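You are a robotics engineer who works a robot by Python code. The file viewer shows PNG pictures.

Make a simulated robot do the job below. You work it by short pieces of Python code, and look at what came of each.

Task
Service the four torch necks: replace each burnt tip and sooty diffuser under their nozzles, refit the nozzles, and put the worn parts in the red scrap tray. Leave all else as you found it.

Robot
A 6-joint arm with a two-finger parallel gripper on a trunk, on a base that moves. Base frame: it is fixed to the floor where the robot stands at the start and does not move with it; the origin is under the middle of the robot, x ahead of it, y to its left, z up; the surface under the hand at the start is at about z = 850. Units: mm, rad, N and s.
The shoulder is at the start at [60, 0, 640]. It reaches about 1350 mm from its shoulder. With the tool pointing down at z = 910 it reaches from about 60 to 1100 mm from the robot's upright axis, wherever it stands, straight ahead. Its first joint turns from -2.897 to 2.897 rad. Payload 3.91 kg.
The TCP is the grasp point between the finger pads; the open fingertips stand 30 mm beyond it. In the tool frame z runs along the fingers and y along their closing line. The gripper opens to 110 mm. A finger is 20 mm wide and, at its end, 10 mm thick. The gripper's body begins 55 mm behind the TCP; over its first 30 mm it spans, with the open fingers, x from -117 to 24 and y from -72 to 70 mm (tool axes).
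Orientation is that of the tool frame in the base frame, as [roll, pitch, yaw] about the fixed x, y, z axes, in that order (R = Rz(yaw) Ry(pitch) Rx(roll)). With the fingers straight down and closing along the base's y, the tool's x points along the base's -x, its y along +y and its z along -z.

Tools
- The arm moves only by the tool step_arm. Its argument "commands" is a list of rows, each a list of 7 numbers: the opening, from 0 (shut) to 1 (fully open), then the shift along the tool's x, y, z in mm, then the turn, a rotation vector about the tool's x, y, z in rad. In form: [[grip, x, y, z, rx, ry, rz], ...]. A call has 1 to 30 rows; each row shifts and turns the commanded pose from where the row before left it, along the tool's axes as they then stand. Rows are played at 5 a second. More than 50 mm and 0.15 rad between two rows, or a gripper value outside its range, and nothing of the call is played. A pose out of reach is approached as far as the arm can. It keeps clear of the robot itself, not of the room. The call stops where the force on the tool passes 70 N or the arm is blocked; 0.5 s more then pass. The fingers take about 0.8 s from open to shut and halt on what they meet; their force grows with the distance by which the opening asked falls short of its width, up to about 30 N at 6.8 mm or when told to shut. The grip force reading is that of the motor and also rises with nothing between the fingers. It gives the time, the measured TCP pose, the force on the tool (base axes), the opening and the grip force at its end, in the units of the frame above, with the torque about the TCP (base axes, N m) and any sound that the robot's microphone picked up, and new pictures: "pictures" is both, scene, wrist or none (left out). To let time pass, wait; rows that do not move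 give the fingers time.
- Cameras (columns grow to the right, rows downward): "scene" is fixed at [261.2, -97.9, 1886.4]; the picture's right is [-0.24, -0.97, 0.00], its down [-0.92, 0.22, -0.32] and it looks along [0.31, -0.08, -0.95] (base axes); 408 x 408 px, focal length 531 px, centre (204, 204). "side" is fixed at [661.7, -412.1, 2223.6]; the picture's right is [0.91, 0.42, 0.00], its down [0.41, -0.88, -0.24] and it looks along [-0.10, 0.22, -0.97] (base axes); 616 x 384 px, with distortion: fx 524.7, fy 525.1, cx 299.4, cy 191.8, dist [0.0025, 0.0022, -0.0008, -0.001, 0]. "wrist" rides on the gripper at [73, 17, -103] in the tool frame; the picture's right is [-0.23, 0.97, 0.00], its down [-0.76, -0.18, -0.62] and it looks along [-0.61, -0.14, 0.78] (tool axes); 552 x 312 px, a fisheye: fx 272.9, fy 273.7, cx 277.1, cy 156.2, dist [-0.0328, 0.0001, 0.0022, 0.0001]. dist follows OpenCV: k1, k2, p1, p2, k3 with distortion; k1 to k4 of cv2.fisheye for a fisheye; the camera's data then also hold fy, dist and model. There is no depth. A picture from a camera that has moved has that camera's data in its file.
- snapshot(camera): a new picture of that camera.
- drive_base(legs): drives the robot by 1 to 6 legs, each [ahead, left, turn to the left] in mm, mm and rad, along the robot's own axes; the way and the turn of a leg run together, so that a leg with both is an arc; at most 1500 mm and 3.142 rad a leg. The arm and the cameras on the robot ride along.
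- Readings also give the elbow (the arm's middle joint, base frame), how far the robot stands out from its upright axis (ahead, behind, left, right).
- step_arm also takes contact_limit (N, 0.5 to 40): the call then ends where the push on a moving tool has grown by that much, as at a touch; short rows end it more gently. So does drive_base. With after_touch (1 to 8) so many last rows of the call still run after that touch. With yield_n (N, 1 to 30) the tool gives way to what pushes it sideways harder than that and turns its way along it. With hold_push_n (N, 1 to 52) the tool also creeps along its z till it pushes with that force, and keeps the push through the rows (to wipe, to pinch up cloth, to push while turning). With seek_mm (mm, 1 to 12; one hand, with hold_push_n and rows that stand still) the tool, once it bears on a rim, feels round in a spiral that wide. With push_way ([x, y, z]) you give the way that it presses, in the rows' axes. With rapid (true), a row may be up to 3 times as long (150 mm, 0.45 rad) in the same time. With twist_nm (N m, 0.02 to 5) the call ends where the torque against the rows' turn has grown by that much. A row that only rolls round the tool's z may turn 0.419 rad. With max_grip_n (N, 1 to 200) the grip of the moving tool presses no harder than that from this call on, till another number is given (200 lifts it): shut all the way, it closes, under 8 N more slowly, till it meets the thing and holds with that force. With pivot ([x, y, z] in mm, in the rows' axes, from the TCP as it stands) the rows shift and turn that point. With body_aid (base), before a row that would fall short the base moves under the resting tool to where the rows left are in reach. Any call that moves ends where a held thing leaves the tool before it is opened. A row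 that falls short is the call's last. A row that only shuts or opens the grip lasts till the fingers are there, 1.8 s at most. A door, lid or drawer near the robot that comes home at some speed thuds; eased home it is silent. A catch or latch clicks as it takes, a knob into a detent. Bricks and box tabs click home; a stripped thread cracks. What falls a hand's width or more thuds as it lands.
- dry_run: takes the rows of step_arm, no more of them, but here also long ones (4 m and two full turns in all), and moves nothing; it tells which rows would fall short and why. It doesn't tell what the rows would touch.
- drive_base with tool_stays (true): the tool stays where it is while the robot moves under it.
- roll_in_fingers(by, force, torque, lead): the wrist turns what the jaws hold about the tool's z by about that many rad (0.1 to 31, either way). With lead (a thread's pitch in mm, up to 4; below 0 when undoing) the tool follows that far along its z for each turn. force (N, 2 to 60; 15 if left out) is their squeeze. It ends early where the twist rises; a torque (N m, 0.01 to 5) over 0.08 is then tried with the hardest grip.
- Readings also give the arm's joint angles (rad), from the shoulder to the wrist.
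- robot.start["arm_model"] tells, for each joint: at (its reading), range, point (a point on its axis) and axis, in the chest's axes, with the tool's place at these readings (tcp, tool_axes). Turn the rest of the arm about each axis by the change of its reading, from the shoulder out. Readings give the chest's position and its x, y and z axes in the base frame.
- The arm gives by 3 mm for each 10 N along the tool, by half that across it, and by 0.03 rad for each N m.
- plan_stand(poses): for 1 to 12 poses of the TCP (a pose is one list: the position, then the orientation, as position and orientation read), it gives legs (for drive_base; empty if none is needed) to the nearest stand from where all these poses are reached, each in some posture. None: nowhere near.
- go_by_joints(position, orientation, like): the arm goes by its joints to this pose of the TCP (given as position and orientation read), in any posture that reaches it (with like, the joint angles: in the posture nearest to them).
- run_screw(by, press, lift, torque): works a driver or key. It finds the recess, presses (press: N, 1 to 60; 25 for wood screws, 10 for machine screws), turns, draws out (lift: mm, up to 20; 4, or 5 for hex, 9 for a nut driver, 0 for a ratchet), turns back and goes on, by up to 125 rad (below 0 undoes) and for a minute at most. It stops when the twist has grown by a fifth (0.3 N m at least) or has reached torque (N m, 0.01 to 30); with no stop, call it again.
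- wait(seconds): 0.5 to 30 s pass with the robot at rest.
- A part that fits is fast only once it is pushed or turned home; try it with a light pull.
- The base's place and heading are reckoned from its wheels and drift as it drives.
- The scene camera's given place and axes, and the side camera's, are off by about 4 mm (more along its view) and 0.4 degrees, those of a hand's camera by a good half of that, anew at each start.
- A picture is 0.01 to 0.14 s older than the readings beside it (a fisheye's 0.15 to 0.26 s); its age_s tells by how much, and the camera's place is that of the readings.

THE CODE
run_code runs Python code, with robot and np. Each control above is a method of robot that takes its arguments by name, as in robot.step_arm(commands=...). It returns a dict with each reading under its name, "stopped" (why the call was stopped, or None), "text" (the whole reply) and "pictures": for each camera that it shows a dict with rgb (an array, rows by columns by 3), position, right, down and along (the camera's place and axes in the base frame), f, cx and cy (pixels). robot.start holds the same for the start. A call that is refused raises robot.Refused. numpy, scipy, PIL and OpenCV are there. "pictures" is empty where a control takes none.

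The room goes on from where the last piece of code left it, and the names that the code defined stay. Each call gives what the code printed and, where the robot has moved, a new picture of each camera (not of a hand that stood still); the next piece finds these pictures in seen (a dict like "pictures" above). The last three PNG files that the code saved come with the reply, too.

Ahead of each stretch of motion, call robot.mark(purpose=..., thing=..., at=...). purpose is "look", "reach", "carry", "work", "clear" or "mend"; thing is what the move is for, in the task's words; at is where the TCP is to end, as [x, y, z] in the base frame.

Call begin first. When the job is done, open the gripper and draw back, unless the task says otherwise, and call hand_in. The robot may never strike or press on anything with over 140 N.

Request:
begin()

```text
The code runs in /workdir/runs/start0.
t: 0.0
position: [560.7, 114.9, 1215.9]
orientation: [3.141, -0.002, 3.14]
ft_force: [0.0, -0.2, -0.1]
wrist_torque: [0.0, 0.0, -0.01]
gripper_width: 109.9
grip_force: 0.1
joint angles: [-0.225, -0.087, 0.0, 1.391, 0.0, 1.836, 0.225]
elbow: [52.9, 0.2, 1235.6]
robot x, y, heading: [-0.9, -0.9, 0.001]
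stands out: [680.0, 305.0, 305.0, 305.0]
chest position: [61.6, 0.4, 640.3]
chest axes: [[1.0, 0.0, -0.0024], [0.0, 1.0, -0.0003], [0.0024, 0.0003, 1.0]]
at 0 s; pictures: scene, wrist, side
```

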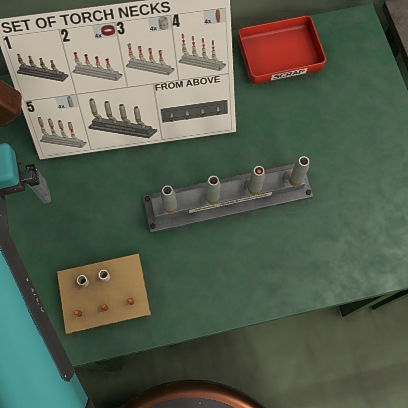

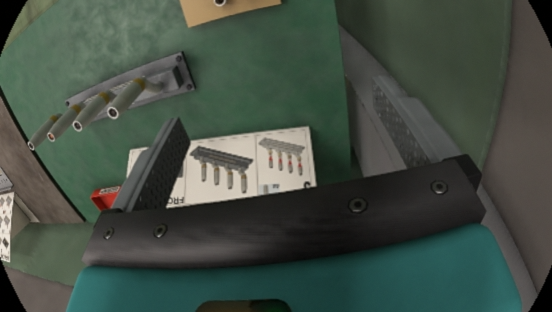

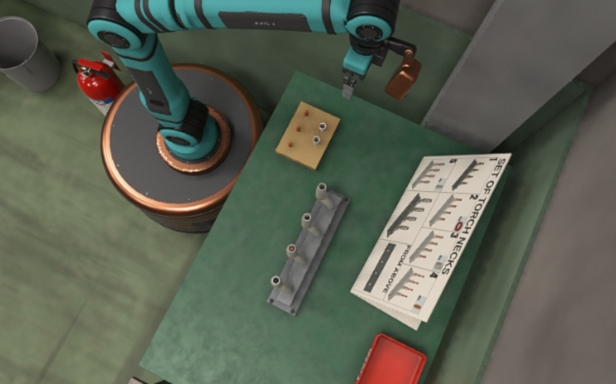

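```python
import cv2, json
from PIL import Image
print(robot.start.keys())
print(robot.start['text'])
print(robot.start['arm_model'])
for k,v in robot.start['pictures'].items():
    print(k,{a:b for a,b in v.items() if a!='rgb'})
P0=robot.start['pictures']
def crop(img,x0,y0,x1,y1,s,name):
    c=img[y0:y1,x0:x1]
    c=cv2.resize(c,None,fx=s,fy=s,interpolation=cv2.INTER_CUBIC)
    Image.fromarray(c).save(name)
crop(P0['scene']['rgb'],0,0,245,165,5,'a.png')
crop(P0['scene']['rgb'],135,145,325,240,7,'b.png')
crop(P0['scene']['rgb'],50,245,160,340,9,'c.png')
```

```text
dict_keys(['stopped', 'text', 't', 'position', 'orientation', 'ft_force', 'wrist_torque', 'gripper_width', 'grip_force', 'joint angles', 'elbow', 'robot x, y, heading', 'stands out', 'chest position', 'chest axes', 'pictures', 'arm_model'])
t: 0.0
position: [560.7, 114.9, 1215.9]
orientation: [3.141, -0.002, 3.14]
ft_force: [0.0, -0.2, -0.1]
wrist_torque: [0.0, 0.0, -0.01]
gripper_width: 109.9
grip_force: 0.1
joint angles: [-0.225, -0.087, 0.0, 1.391, 0.0, 1.836, 0.225]
elbow: [52.9, 0.2, 1235.6]
robot x, y, heading: [-0.9, -0.9, 0.001]
stands out: [680.0, 305.0, 305.0, 305.0]
chest position: [61.6, 0.4, 640.3]
chest axes: [[1.0, 0.0, -0.0024], [0.0, 1.0, -0.0003], [0.0024, 0.0003, 1.0]]
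{'at': [-0.22445, -0.08744, 0.0, 1.39173, -0.00035, 1.83591, 0.22427], 'range': [[-2.86234, 2.86234], [-1.46608, 2.05949], [0.0, 0.0], [0.03491, 2.56563], [-2.86234, 2.86234], [-2.00713, 2.00713], [-3.00197, 3.00197]], 'point': [[-1.2, -0.2, -149.3], [-1.6, -0.2, 0.7], [-17.2, -3.7, 177.8], [-8.6, -1.7, 595.2], [144.0, 33.1, 686.3], [493.7, 113.0, 785.2], [494.0, 113.0, 715.2]], 'axis': [[0.0024, 0.0003, -1.0], [-0.2225, 0.9749, -0.0002], [0.0, 0.0, 0.0], [-0.2225, 0.9749, -0.0002], [0.9399, 0.2145, 0.2658], [-0.2224, 0.975, -0.0006], [0.0039, 0.0003, -1.0]], 'slides': [False, False, False, False, False, False, False], 'tcp': [494.5, 113.0, 580.2], 'tool_axes': [[-1.0, 0.0001, -0.0039], [0.0001, 1.0, 0.0003], [0.0039, 0.0003, -1.0]]}
scene {'position': array([ 261.2,  -97.9, 1886.4]), 'right': array([-0.2375, -0.9714,  0.    ]), 'down': array([-0.9191,  0.2247, -0.3237]), 'along': array([ 0.3144, -0.0769, -0.9462]), 'f': 531.4, 'cx': 204.0, 'cy': 204.0, 'age_s': 0.098}
wrist {'position': array([ 487.5,  130.9, 1319. ]), 'right': array([ 2.258e-01,  9.742e-01, -5.000e-04]), 'down': array([ 0.7628, -0.1764,  0.6221]), 'along': array([ 0.6059, -0.1408, -0.7829]), 'f': 272.9, 'cx': 277.1, 'cy': 156.2, 'fy': 273.7, 'dist': array([-0.0328,  0.0001,  0.0022,  0.0001]), 'model': 'fisheye', 'age_s': 0.209}
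side {'position': array([ 661.7, -412.1, 2223.6]), 'right': array([0.906 , 0.4232, 0.    ]), 'down': array([ 0.4104, -0.8786, -0.2441]), 'along': array([-0.1033,  0.2211, -0.9698]), 'f': 524.7, 'cx': 299.4, 'cy': 191.8, 'fy': 525.1, 'dist': array([ 0.0025,  0.0022, -0.0008, -0.001 ,  0.    ]), 'model': 'radial', 'age_s': 0.06}
at 0 s; pictures: a.png, b.png, c.png
```

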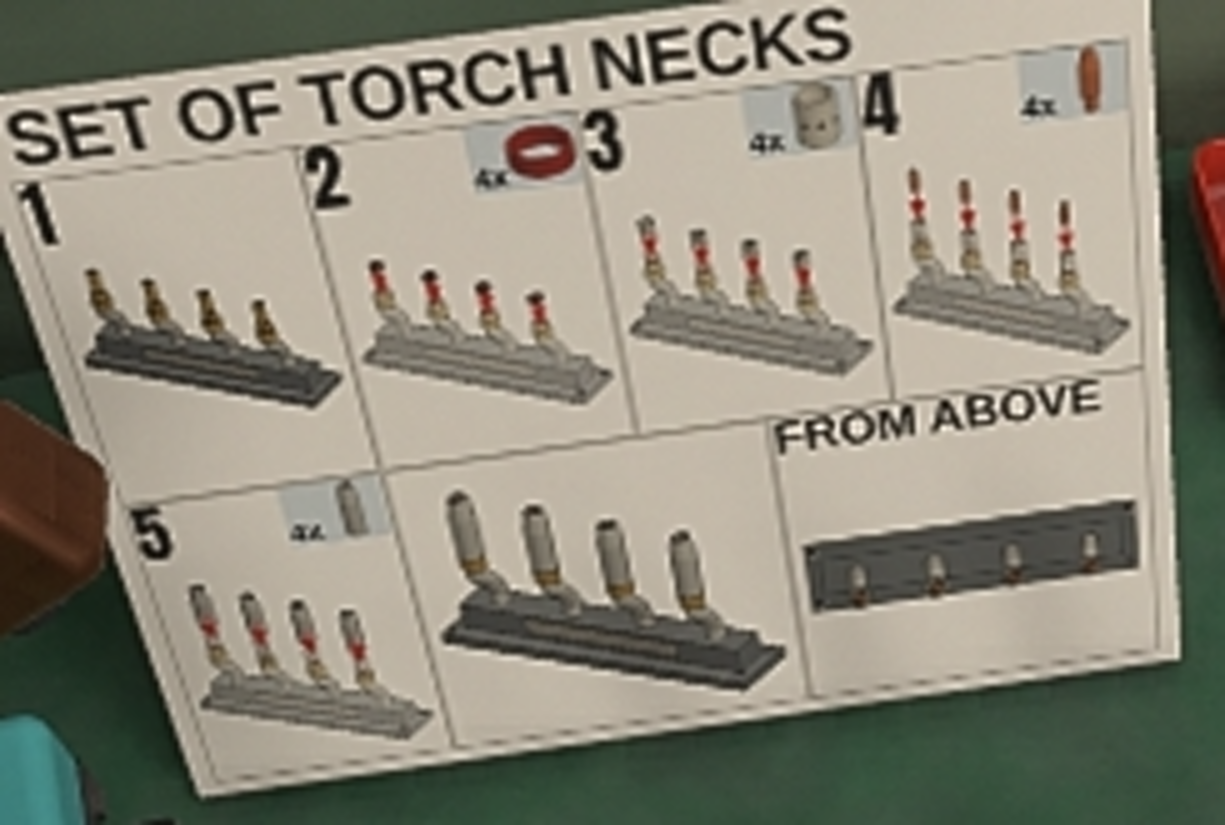

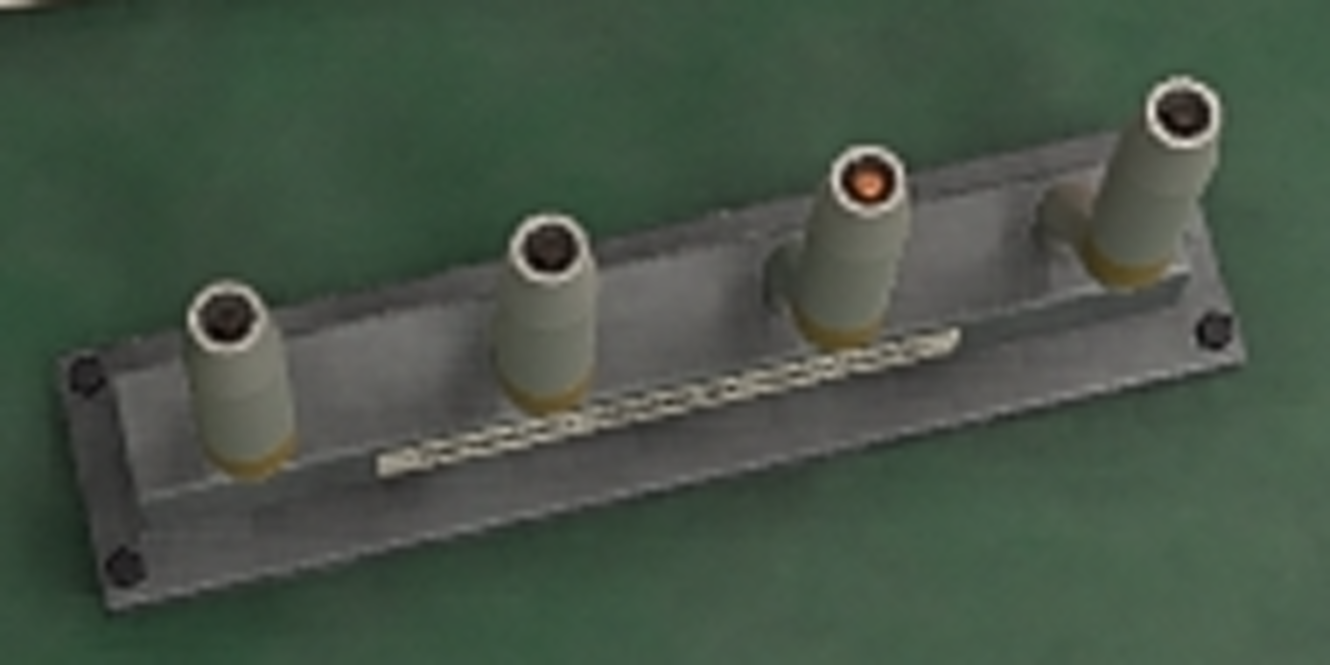

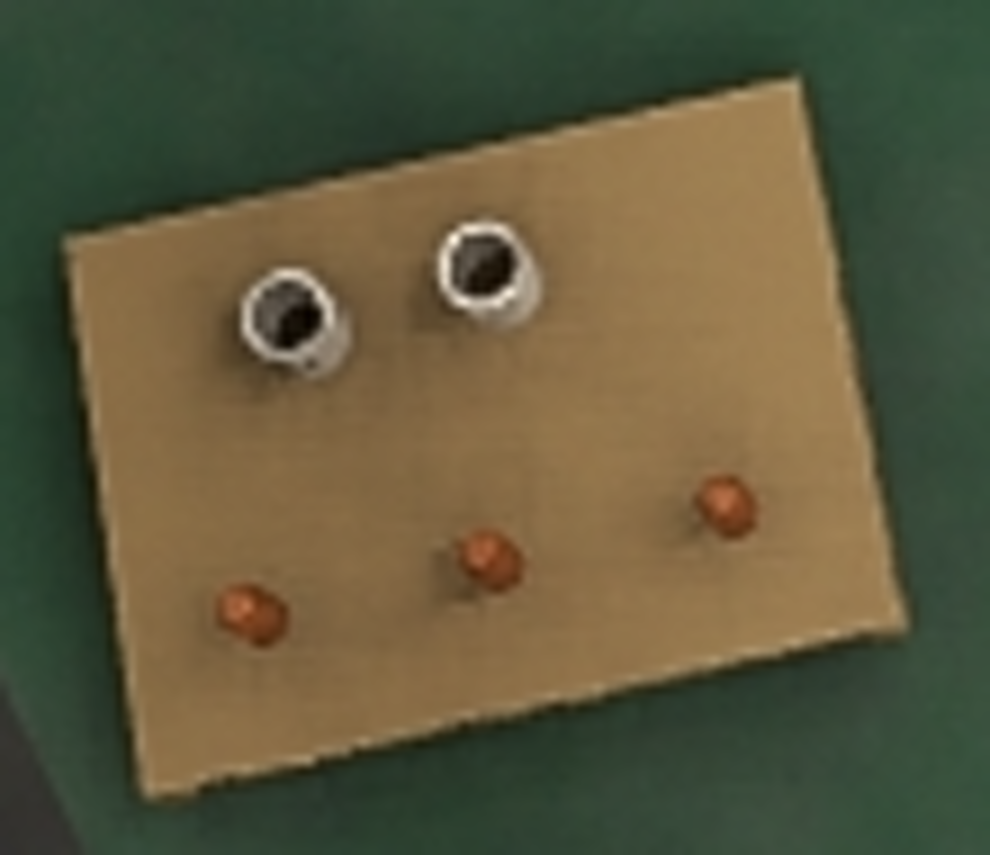

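```python
def avg(cam,n=12):
    L=[robot.snapshot(camera=cam)['pictures'][cam] for _ in range(n)]
    p=dict(L[-1]); p['rgb']=np.mean([l['rgb'].astype(float) for l in L],0).round().astype(np.uint8)
    return p
S0=avg('scene');D0=avg('side');W0=avg('wrist')
crop(D0['rgb'],255,170,365,325,7,'a.png')
crop(D0['rgb'],265,90,355,180,10,'b.png')
crop(W0['rgb'],10,0,300,170,5,'c.png')
```

```text
at 0 s; pictures: a.png, b.png, c.png
```

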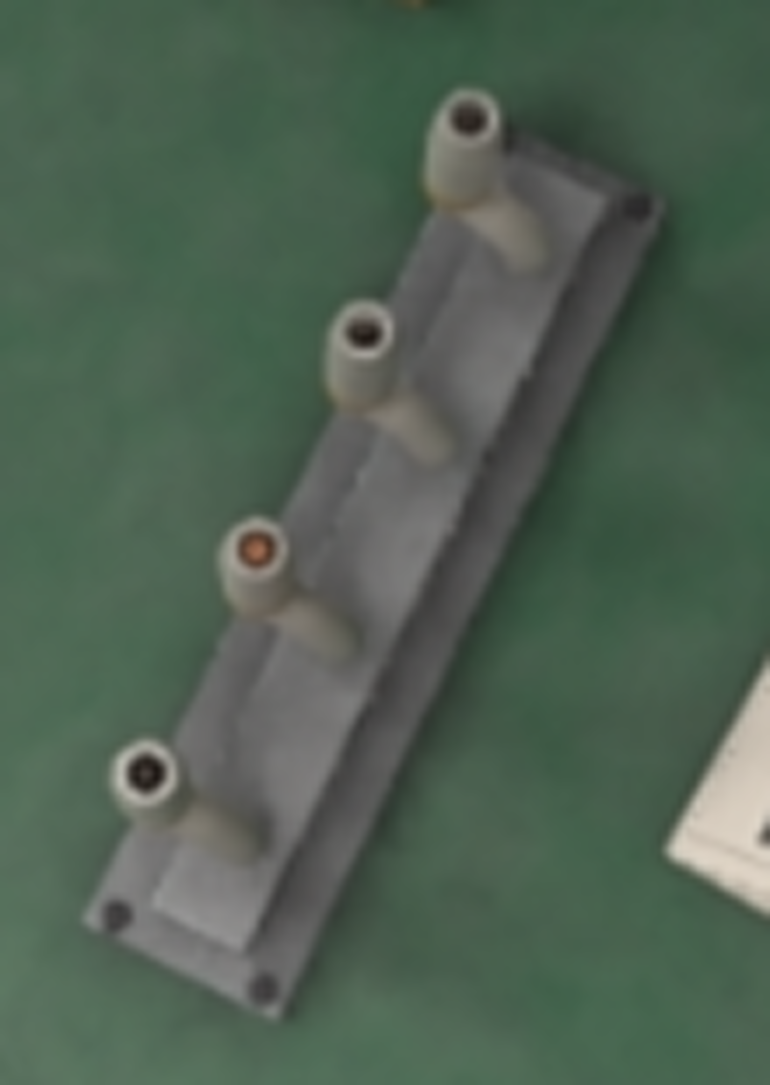

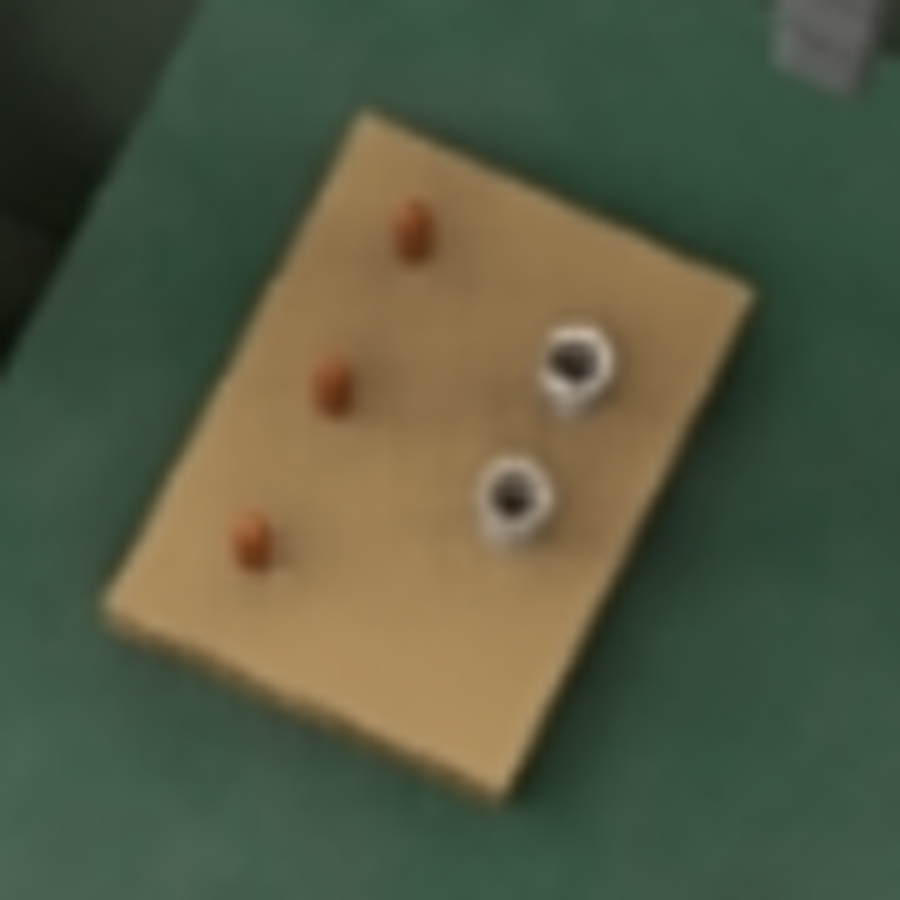

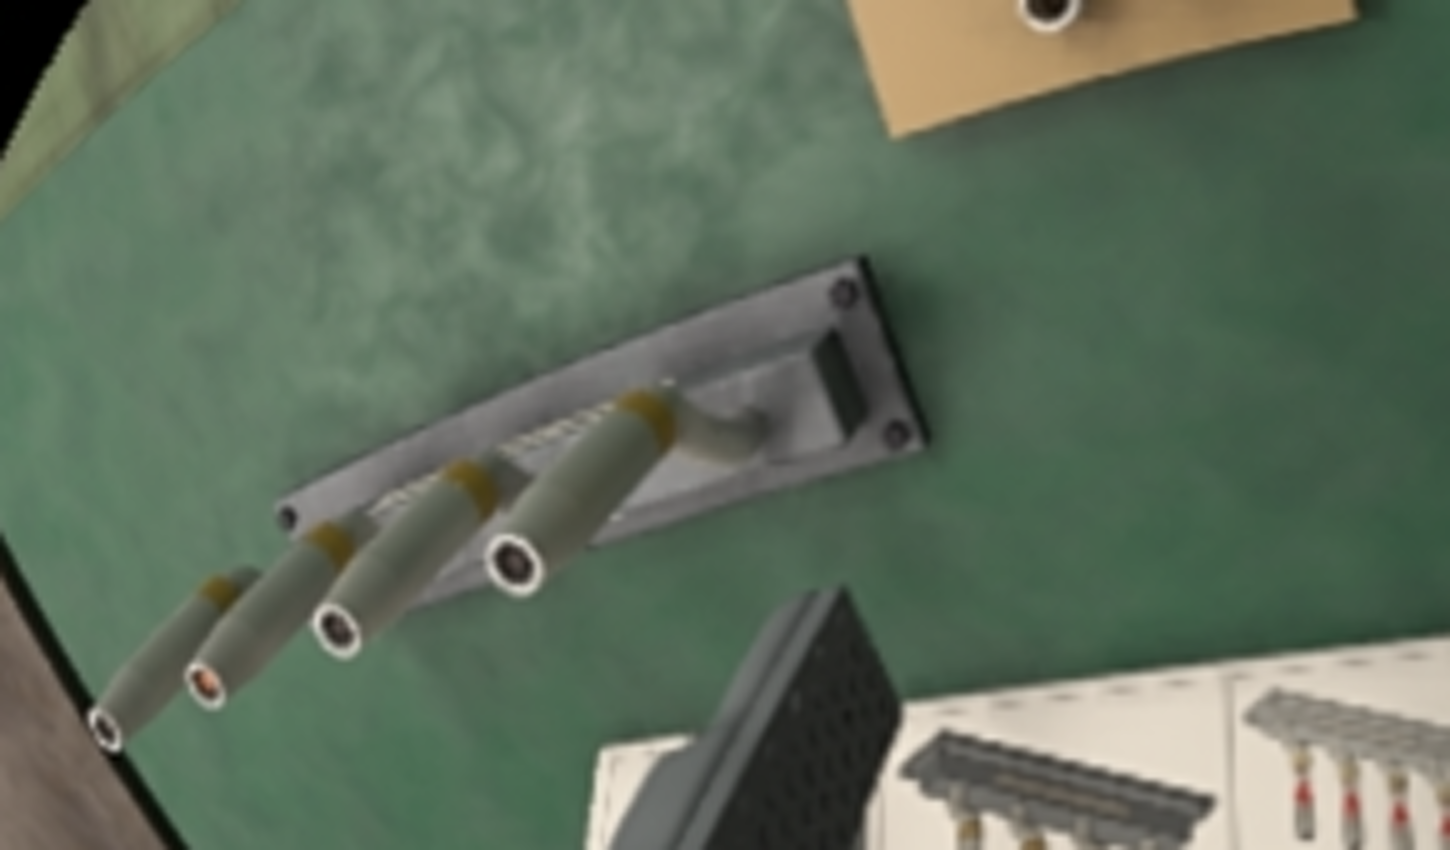

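```python
from scipy.spatial.transform import Rotation as Rot
from scipy.optimize import least_squares
def Rc(p): return np.array([p['right'],p['down'],p['along']])
def proj(p,X):
    X=np.atleast_2d(np.array(X,float)); c=(X-p['position'])@Rc(p).T
    fy=p.get('fy',p['f'])
    m=p.get('model')
    if m=='fisheye':
        r=np.hypot(c[:,0],c[:,1]); th=np.arctan2(r,c[:,2]); k=p['dist']
        td=th*(1+k[0]*th**2+k[1]*th**4+k[2]*th**6+k[3]*th**8)
        x=c[:,0]/r*td;y=c[:,1]/r*td
    else:
        x=c[:,0]/c[:,2];y=c[:,1]/c[:,2]
        if m=='radial':
            k1,k2,p1,p2,k3=p['dist'];r2=x*x+y*y;g=1+k1*r2+k2*r2**2+k3*r2**3
            x,y=x*g+2*p1*x*y+p2*(r2+2*x*x),y*g+p1*(r2+2*y*y)+2*p2*x*y
    return np.c_[p['f']*x+p['cx'],fy*y+p['cy']]
def ray(p,u,v):
    fy=p.get('fy',p['f']);x=(u-p['cx'])/p['f'];y=(v-p['cy'])/fy
    m=p.get('model')
    if m=='fisheye':
        td=np.hypot(x,y);k=p['dist'];th=td
        for _ in range(20): th=td/(1+k[0]*th**2+k[1]*th**4+k[2]*th**6+k[3]*th**8)
        d=np.array([x/td*np.sin(th),y/td*np.sin(th),np.cos(th)])
    else:
        if m=='radial':
            x0,y0=x,y;k1,k2,p1,p2,k3=p['dist']
            for _ in range(10):
                r2=x*x+y*y;g=1+k1*r2+k2*r2**2+k3*r2**3
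                x,y=(x0-2*p1*x*y-p2*(r2+2*x*x))/g,(y0-p1*(r2+2*y*y)-2*p2*x*y)/g
        d=np.array([x,y,1.])
    d=d@Rc(p);return d/np.linalg.norm(d)
def atz(p,u,v,z):
    d=ray(p,u,v);return p['position']+d*(z-p['position'][2])/d[2]
def tri(obs):
    A=np.zeros((3,3));b=np.zeros(3)
    for p,u,v in obs:
        d=ray(p,u,v);M=np.eye(3)-np.outer(d,d);A+=M;b+=M@p['position']
    X=np.linalg.solve(A,b)
    return X,[np.round(proj(p,X)[0]-[u,v],1) for p,u,v in obs]
# continuous pixel coords (pixel i spans i..i+1)
sc=lambda x,y:(S0,135+x/7,145+y/7)
sd=lambda x,y:(D0,255+x/7,170+y/7)
wr=lambda x,y:(W0,10+x/5,y/5)
tops=[[sc(227,316),sd(468,118),wr(515,564)],[sc(548,247),sd(364,331),wr(338,630)],[sc(868,180),sd(256,549),wr(206,685)],[sc(1183,111),sd(146,773),wr(106,729)]]
np.set_printoptions(precision=2,suppress=True)
for t in tops: print(tri(t), tri(t[:2])[0])
print('bolts')
print(tri([sc(88,375),sd(637,207),wr(897,434)]))
print(tri([sc(125,567),wr(844,293)]))
print(tri([sc(1214,331),sd(116,915),wr(288,517)]))
sc2=lambda x,y:(S0,50+x/9,245+y/9)
sd2=lambda x,y:(D0,265+x/10,90+y/10)
print('board')
print(tri([sc2(65,240),sd2(757,290),wr(1357,17)]))
print(tri([sc2(800,76),sd2(503,795),wr(893,137)]))
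print(tri([sc2(908,625),sd2(103,603)]))
print(tri([sc2(143,798),sd2(364,108)]))
print('diff')
print(tri([sc2(287,315),sd2(577,360)]))
print(tri([sc2(483,265),sd2(515,494),wr(1049,2)]))
print('tips')
print(tri([sc2(240,607),sd2(414,217)]))
print(tri([sc2(482,553),sd2(335,372)]))
print(tri([sc2(720,499),sd2(254,530)]))
crop(S0['rgb'],170,180,290,225,12,'a.png')
crop(S0['rgb'],0,0,245,165,6,'b.png')
```

```text
(array([ 579.27, -111.29, 1045.97]), [array([-0.5,  0. ]), array([0.2, 0.3]), array([-0.6, -0.5])]) [ 578.44 -111.8  1048.29]
(array([ 578.22, -190.89, 1045.05]), [array([-0.4,  0.2]), array([0.3, 0.3]), array([-0.5, -0.3])]) [ 577.44 -191.22 1047.91]
(array([ 576.83, -270.76, 1044.58]), [array([-0.7,  0.3]), array([0.3, 0.5]), array([-0.6, -0.2])]) [ 575.86 -270.87 1048.43]
(array([ 575.6 , -350.45, 1044.42]), [array([-0.9,  0.6]), array([0.2, 0.7]), array([-0.5,  0.1])]) [ 574.67 -350.14 1049.95]
bolts
(array([638.57, -71.07, 869.76]), [array([-0.6, -0.4]), array([-0.1,  0.3]), array([-0.3, -0.5])])
(array([580.54, -70.67, 866.94]), [array([ 0. , -0.7]), array([-0.1, -0.8])])
(array([ 574.19, -391.82,  866.67]), [array([-1.1,  0.2]), array([-0.1,  0.7]), array([-0.5, -0.1])])
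board
(array([533.22, 127.7 , 876.18]), [array([-0.5, -1.4]), array([-0.5,  0.5]), array([ 0.5, -1.4])])
(array([530.69, -31.4 , 873.06]), [array([-0.7, -0.7]), array([-0.1,  0.4]), array([-0.3, -1. ])])
(array([409.12, -29.44, 875.51]), [array([-1. , -0.4]), array([-0.7,  0.5])])
(array([412.18, 131.48, 874.  ]), [array([-1.1, -0.3]), array([-0.6,  0.5])])
diff
(array([499.18,  81.61, 895.03]), [array([-0.7, -0.2]), array([-0.4,  0.4])])
(array([501.11,  39.07, 897.36]), [array([-0.6, -1.2]), array([-0.1,  0.5]), array([-0.1, -1.7])])
tips
(array([441.96, 100.97, 894.1 ]), [array([-0.6, -0.2]), array([-0.4,  0.3])])
(array([441.23,  51.12, 893.95]), [array([-0.8, -0.2]), array([-0.5,  0.4])])
(array([440.53,   1.39, 893.67]), [array([-0.8, -0.3]), array([-0.5,  0.4])])
at 0 s; pictures: a.png, b.png
```

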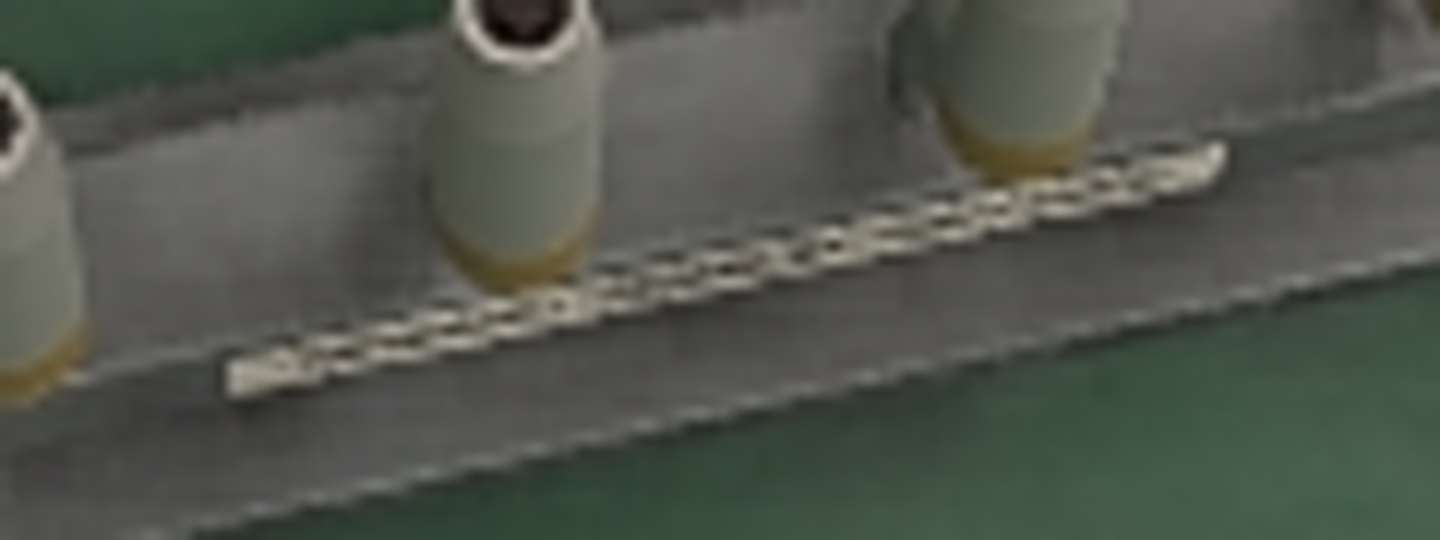

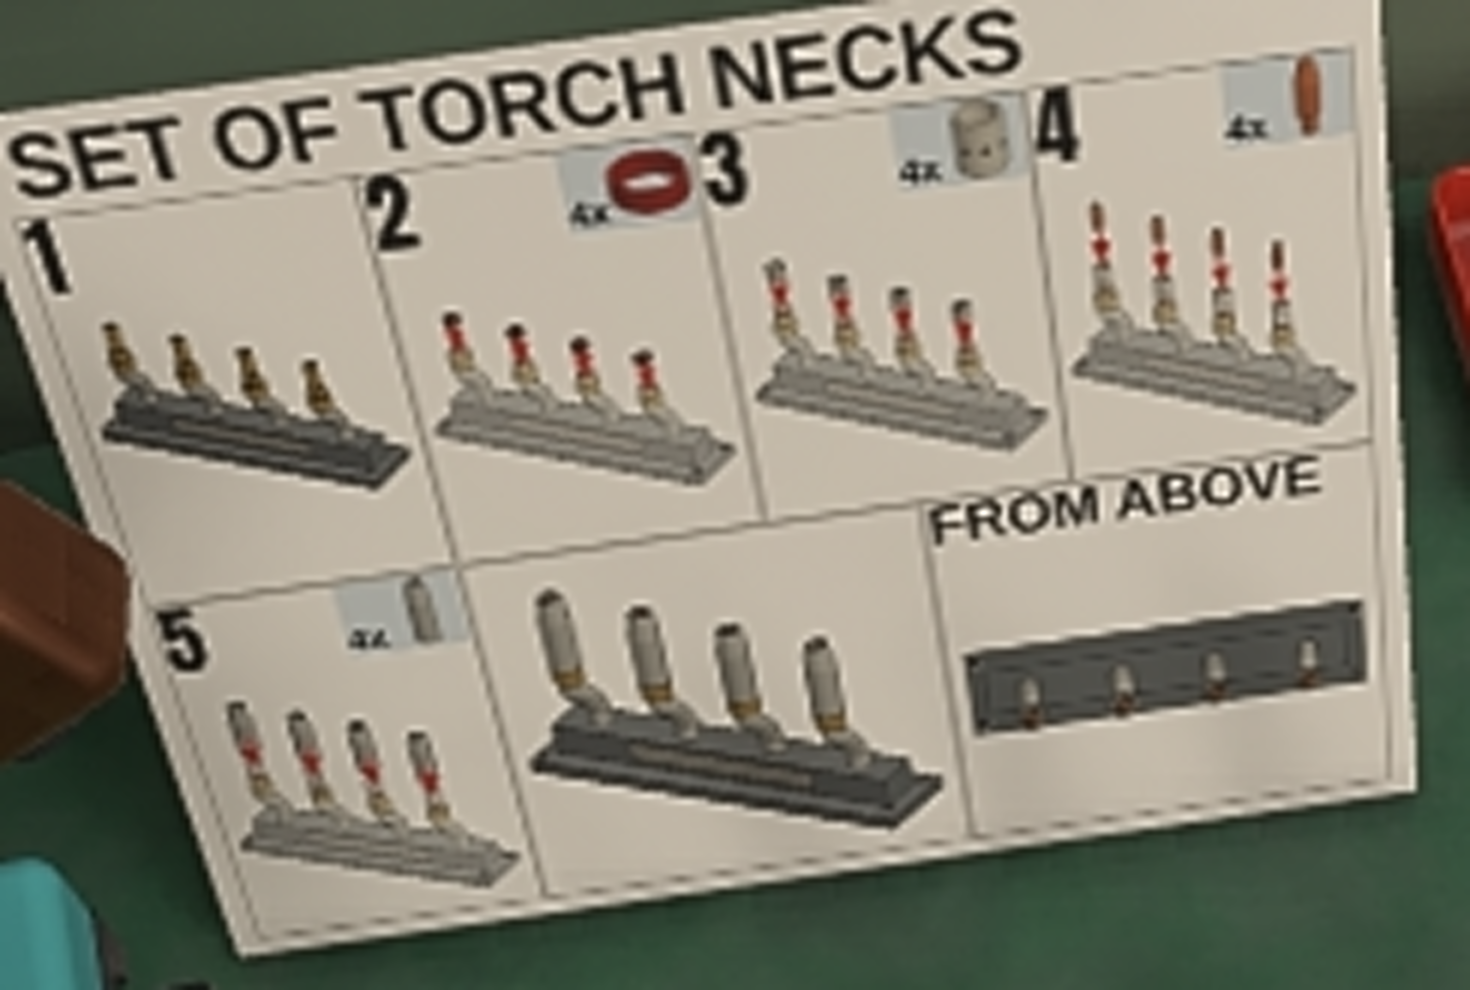

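```python
def Rof(r): return Rot.from_euler('xyz',r['orientation']).as_matrix()
def overlay(p,box,s,pts=(),lines=(),name='a.png',gain=1.0,grid=False):
    x0,y0,x1,y1=box
    c=cv2.resize(p['rgb'][y0:y1,x0:x1],None,fx=s,fy=s,interpolation=cv2.INTER_CUBIC)
    if gain!=1: c=(255*(c/255.)**(1/gain)).astype(np.uint8)
    c=np.ascontiguousarray(c)
    for X in pts:
        u=(proj(p,X)[0]-[x0,y0])*s; cv2.circle(c,(int(u[0]),int(u[1])),3,(255,0,0),-1)
    for L in lines:
        u=((proj(p,L)-[x0,y0])*s).astype(np.int32); cv2.polylines(c,[u],False,(255,255,0),1,cv2.LINE_AA)
    Image.fromarray(c).save(name)
def circ(C,r,n=48):
    a=np.linspace(0,2*np.pi,n);return np.array(C)+np.c_[r*np.cos(a),r*np.sin(a),0*a]
NT=[tri(t)[0] for t in tops]
L=[]
for T in NT:
    L+= [circ(T,10),circ(T-[0,0,76],12.5)]
overlay(W0,(10,50,190,170),8,lines=L,name='a.png')
R0=Rof(robot.start);p0=np.array(robot.start['position'])
F=[p0+R0@np.array([sx*10,sy*55,30]) for sx in(-1,1) for sy in(-1,1)]
overlay(W0,(90,50,500,240),3,pts=F,name='b.png',gain=1.6)
overlay(S0,(135,145,325,240),7,lines=L,name='c.png')
print('card',tri([(S0,236,132),(D0,351,291)]),tri([(S0,40,159),(D0,424,156)]))
print('tray',[atz(S0,u,v,880) for u,v in [(238,27),(312,14),(327,63),(249,79)]])
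```

```text
card (array([ 745.42, -284.45,  860.64]), [array([-1.1, -0.4]), array([-0.8,  0.5])]) (array([780.92, 130.91, 862.56]), [array([-0.8, -0.2]), array([-0.5,  0.5])])
tray [array([ 987.86, -354.66,  880.  ]), array([ 981.95, -527.7 ,  880.  ]), array([ 849.96, -520.63,  880.  ]), array([ 851.68, -343.14,  880.  ])]
at 0 s; pictures: a.png, b.png, c.png
```

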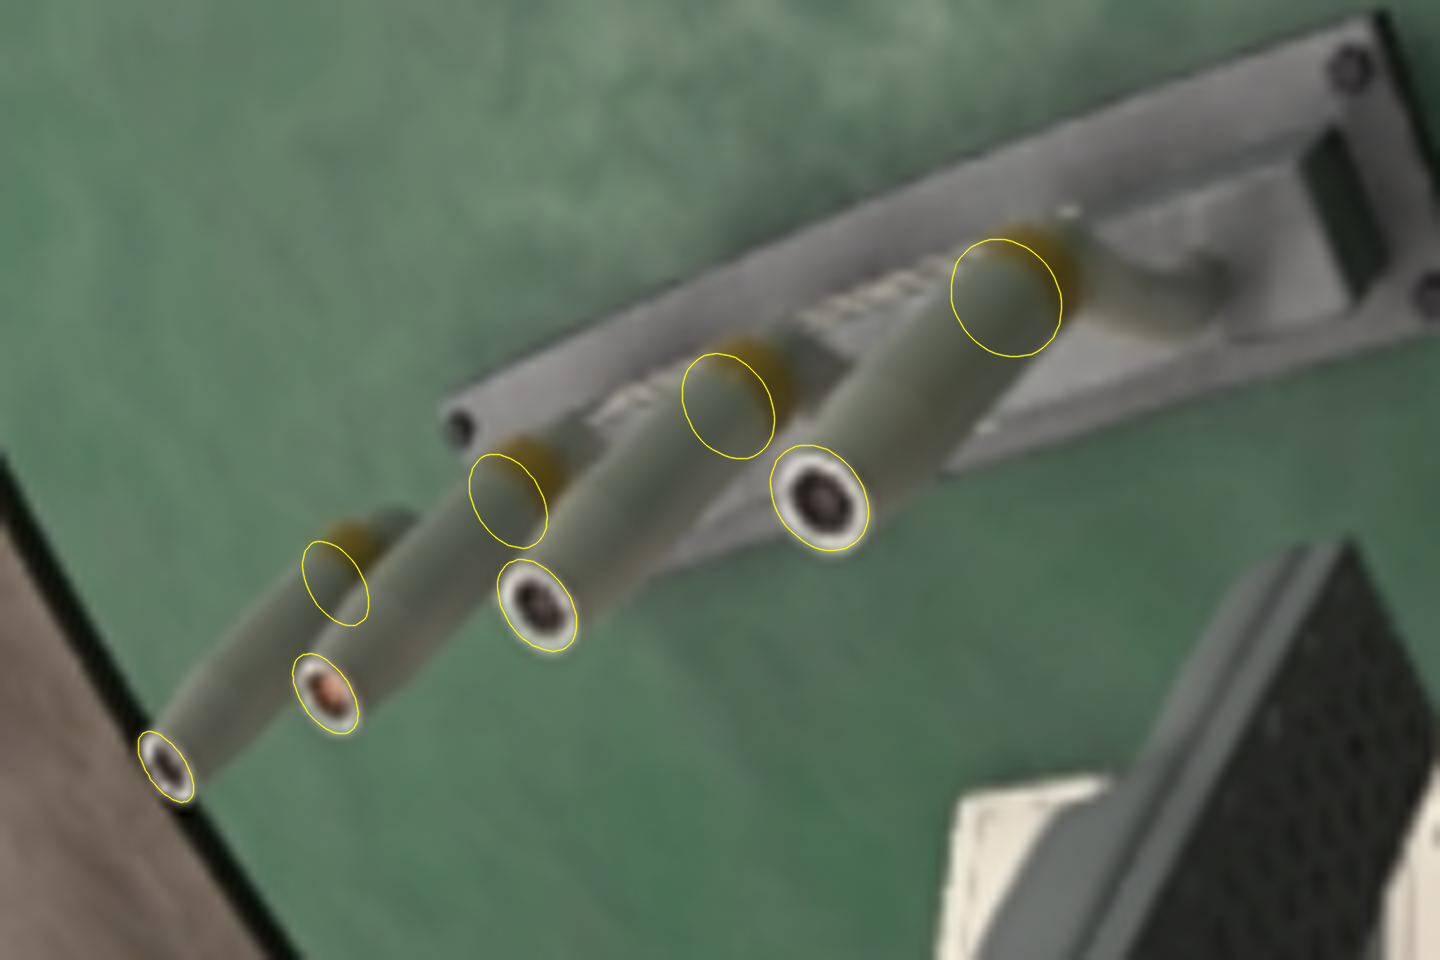

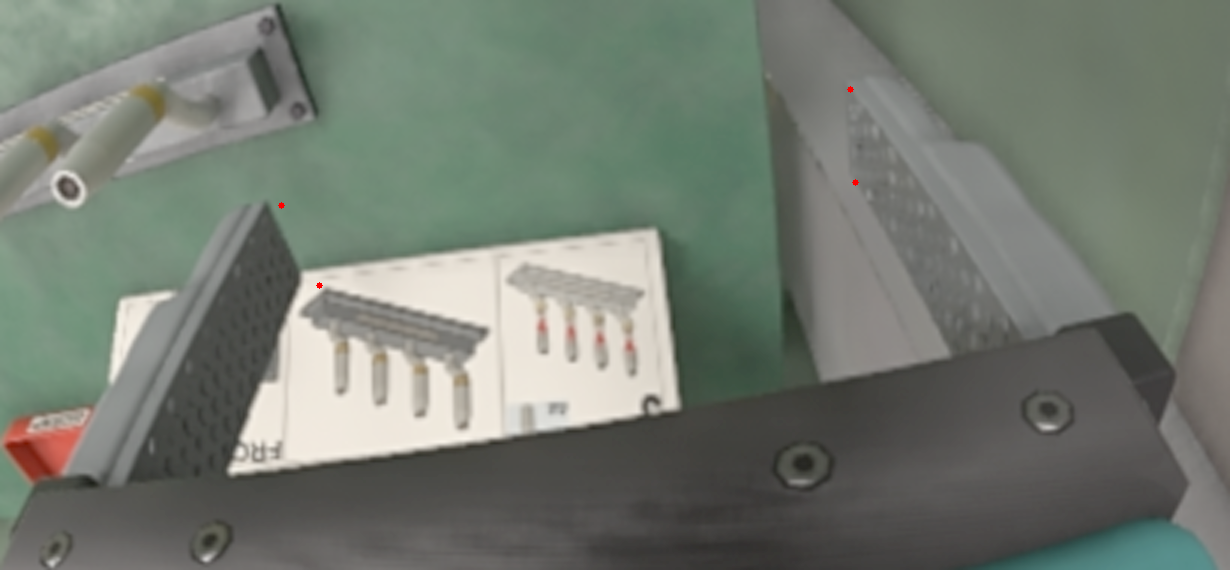

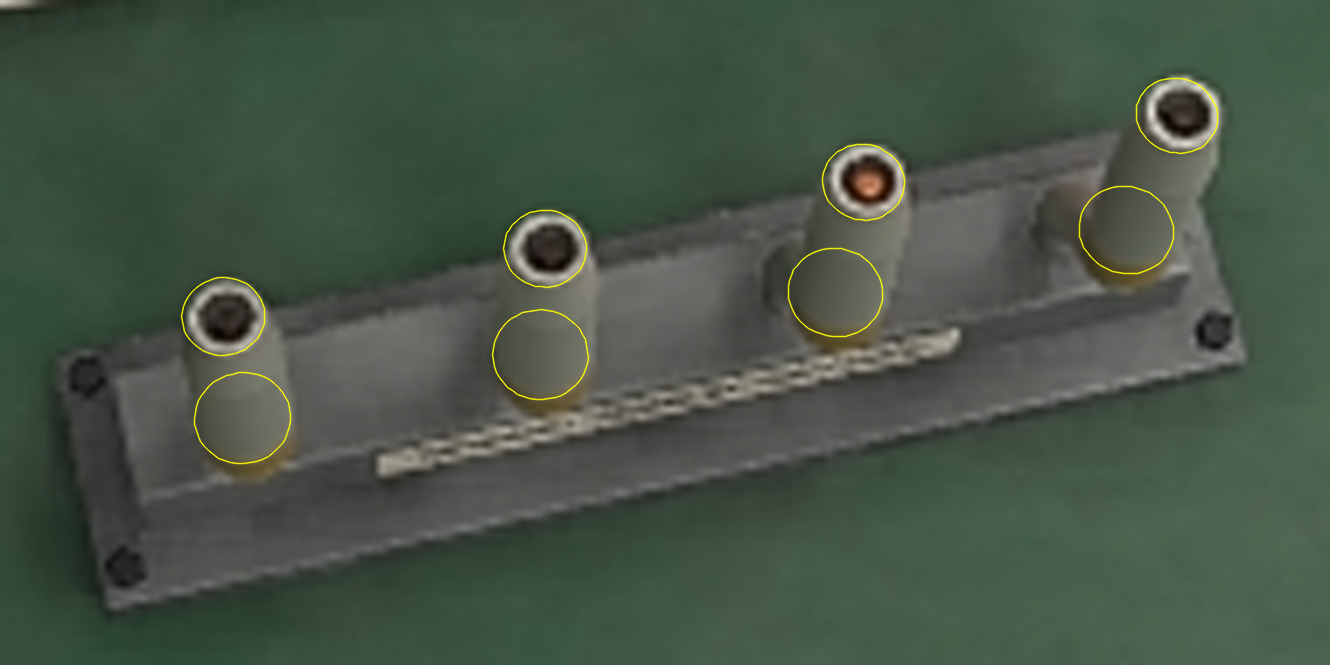

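```python
RD=np.diag([-1.,1,-1])
def Ry(yaw): return Rot.from_euler('z',yaw).as_matrix()@RD
ST={'r':robot.start,'g':1.0,'p':np.array(robot.start['position'],float),'R':Rof(robot.start)}
LOG=[]
def show(r):
    R=Rof(r); yaw=np.arctan2(*(R@RD.T)[[1,0],0])
    print('t',r['t'],'pos',r['position'],'yaw %.3f'%yaw,'zax',np.round(R[:,2],4).tolist()[:2],'F',r['ft_force'],'T',r['wrist_torque'],'w',r['gripper_width'],'gf',r['grip_force'],'j7',r['joint angles'][-1],'stop',r['stopped'])
    known=('t:','position','orientation','ft_force','wrist_torque','gripper_width','grip_force','joint angles','elbow','robot x','stands out','chest')
    for l in r['text'].split('\n'):
        if l.strip() and not l.startswith(known): print('   >',l)
def upd(r):
    ST['r']=r;ST['p']=np.array(r['position'],float);ST['R']=Rof(r);LOG.append(r);show(r);return r
def rows_from(poses,p=None,R=None):
    p=ST['p'] if p is None else p;R=ST['R'] if R is None else R
    rows=[]
    for (q,Q,g) in poses:
        d=R.T@(q-p);rv=Rot.from_matrix(R.T@Q).as_rotvec()
        rows.append([float(g)]+[float(x) for x in d]+[float(x) for x in rv]);p,R=q,Q
    return rows
def path(wps,yaw=None,w=None,step=45,rad=25,gspan=(0,0.7),rspan=(0,1),Rend=None,minn=1):
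    # smooth path through waypoints with rounded corners
    P=[ST['p']]+[np.array(x,float) for x in wps]
    pts=[P[0]]
    for i in range(1,len(P)-1):
        a,b,c=P[i-1],P[i],P[i+1];l1=np.linalg.norm(b-a);l2=np.linalg.norm(c-b)
        rr=rad[i-1] if hasattr(rad,'__len__') else rad
        s=b+(a-b)*min(rr/l1,.5);e=b+(c-b)*min(rr/l2,.5)
        for t in np.linspace(0,1,12): pts.append((1-t)**2*s+2*t*(1-t)*b+t*t*e)
    pts.append(P[-1]);pts=np.array(pts)
    s=np.r_[0,np.cumsum(np.linalg.norm(np.diff(pts,axis=0),axis=1))];Ltot=s[-1]
    R0=ST['R'];R1=Rend if Rend is not None else (R0 if yaw is None else Ry(yaw))
    rv=Rot.from_matrix(R0.T@R1).as_rotvec()
    g0=ST['g'];g1=g0 if w is None else w/110
    n=minn
    while True:
        v=np.minimum(1,np.minimum(np.arange(1,n+1),np.arange(n,0,-1))/2.5);u=np.cumsum(v)/v.sum()
        ur=np.clip((u-rspan[0])/(rspan[1]-rspan[0]),0,1)
        if np.diff(np.r_[0,u]).max()*Ltot<=step and np.diff(np.r_[0,ur]).max()*np.linalg.norm(rv)<=0.145: break
        n+=1
    out=[]
    for ui,uri in zip(u,ur):
        q=np.array([np.interp(ui*Ltot,s,pts[:,k]) for k in range(3)])
        ug=np.clip((ui-gspan[0])/(gspan[1]-gspan[0]),0,1)
        out.append((q,R0@Rot.from_rotvec(rv*uri).as_matrix(),g0+(g1-g0)*ug))
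    return out
def play(poses,**kw):
    rows=rows_from(poses)
    for i in range(0,len(rows),30):
        r=robot.step_arm(commands=rows[i:i+30],**kw)
        ST['g']=rows[i:i+30][-1][0];upd(r)
        if r['stopped']:break
    return r
def go(wps,yaw=None,w=None,step=45,rad=25,gspan=(0,0.7),rspan=(0,1),Rend=None,minn=1,**kw):
    return play(path(wps,yaw,w,step,rad,gspan,rspan,Rend,minn),**kw)
VIEWS={}
def wv(name,n=6):
    p=avg('wrist',n);p['tcp']=ST['p'].copy();p['R']=ST['R'].copy();p['w']=ST['r']['gripper_width'];VIEWS[name]=p;return p
W0['tcp']=p0;W0['R']=R0;W0['w']=109.9;VIEWS['start']=W0
robot.mark(purpose='reach',thing='nozzle of neck 1',at=[579,-111,1100])
r=go([[579,-111,1150],[579,-111,1100]],yaw=0,w=48,rad=45)
W1=wv('n1above')
crop(W1['rgb'],120,0,420,200,5,'a.png')
```

```text
t 2.9 pos [577.4, -113.8, 1102.5] yaw -0.001 zax [0.002, -0.0036] F [-0.5, 0.4, -0.6] T [0.0, -0.02, 0.0] w 47.8 gf 0.0 j7 -0.215 stop None
   > joints allow a turn about the tool's z of: [3.142, -2.793]
at 3 s; pictures: scene, wrist, side, a.png
```

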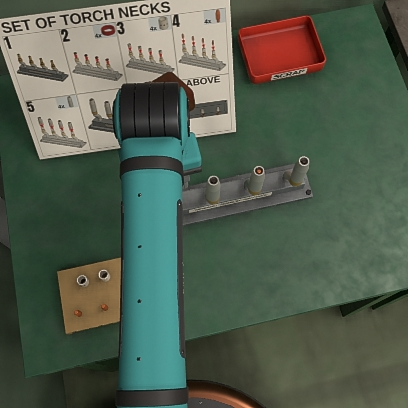

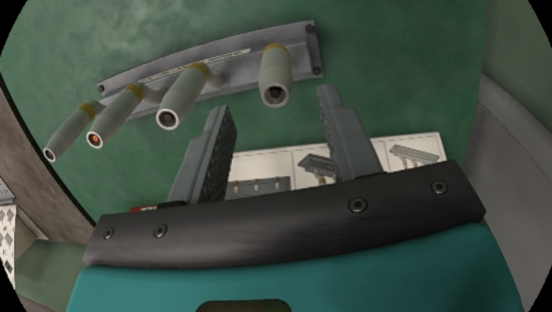

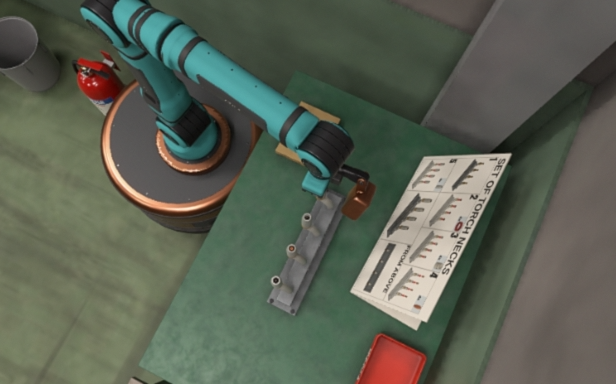

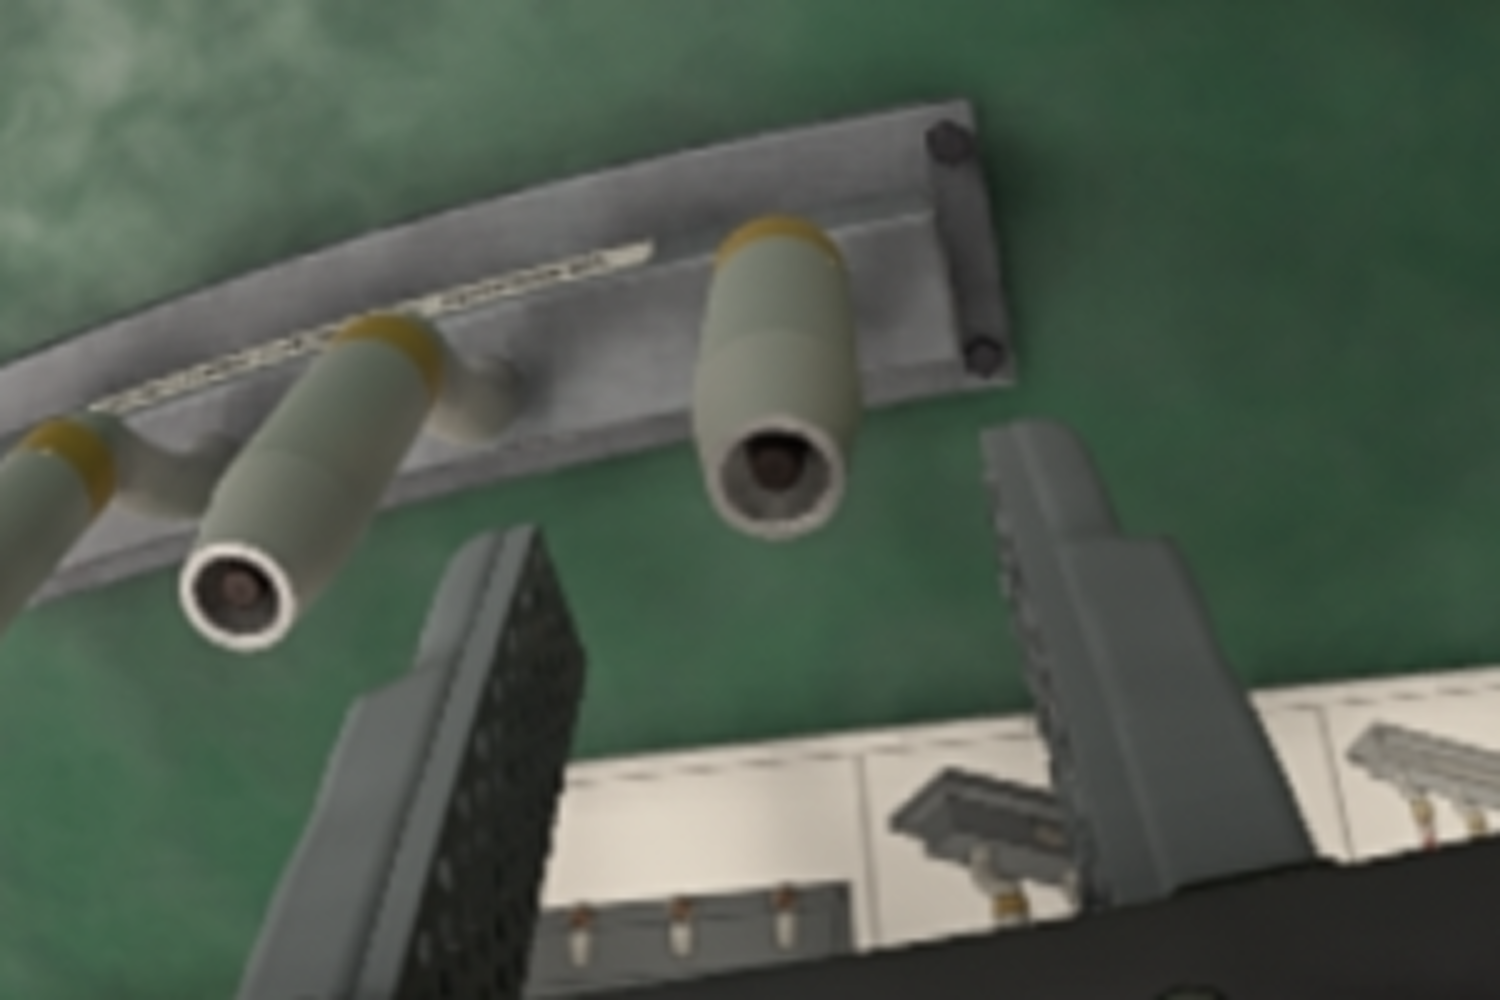

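```python
s=robot.snapshot(camera='wrist');print(s['text']);print(s.keys())
for n,v in VIEWS.items():
    print(n,v['R'].T@(v['position']-v['tcp']),(Rc(v)@v['R']).round(4).tolist())
print(ST['r']['text'])
print(rows_from([(np.array([579,-111,1100.]),RD,1)],p0,R0))
crop(W1['rgb'],30,0,340,175,5,'a.png')
overlay(W1,(190,70,360,170),9,name='b.png',gain=1.6)
```

```text
taken
dict_keys(['stopped', 'text', 'taken', 'pictures'])
start [  73.43   15.94 -102.94] [[-0.2242, 0.9746, 0.0006], [-0.7618, -0.1748, -0.6237], [-0.6077, -0.1403, 0.7816]]
n1above [  71.41   17.69 -101.71] [[-0.2264, 0.974, -0.0014], [-0.7623, -0.178, -0.6223], [-0.6064, -0.1398, 0.7827]]
t: 2.9
position: [577.4, -113.8, 1102.5]
orientation: [-3.138, 0.002, 3.141]
ft_force: [-0.5, 0.4, -0.6]
wrist_torque: [0.0, -0.02, 0.0]
gripper_width: 47.8
grip_force: 0.0
joint angles: [0.215, -0.106, 0.0, 1.627, -0.002, 1.618, -0.215]
elbow: [44.7, 3.0, 1235.1]
joints allow a turn about the tool's z of: [3.142, -2.793]
robot x, y, heading: [-0.9, -0.9, 0.001]
stands out: [698.0, 305.0, 305.0, 305.0]
chest position: [61.5, -0.0, 640.3]
chest axes: [[1.0, 0.0, -0.0024], [0.0, 1.0, 0.0003], [0.0024, -0.0003, 1.0]]
[[1.0, -18.891519610413265, -225.939194573817, 115.72856536803803, 0.0005942459205575513, -0.001999527573083586, -0.0015932456658816069]]
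at 3 s; pictures: a.png, b.png
```

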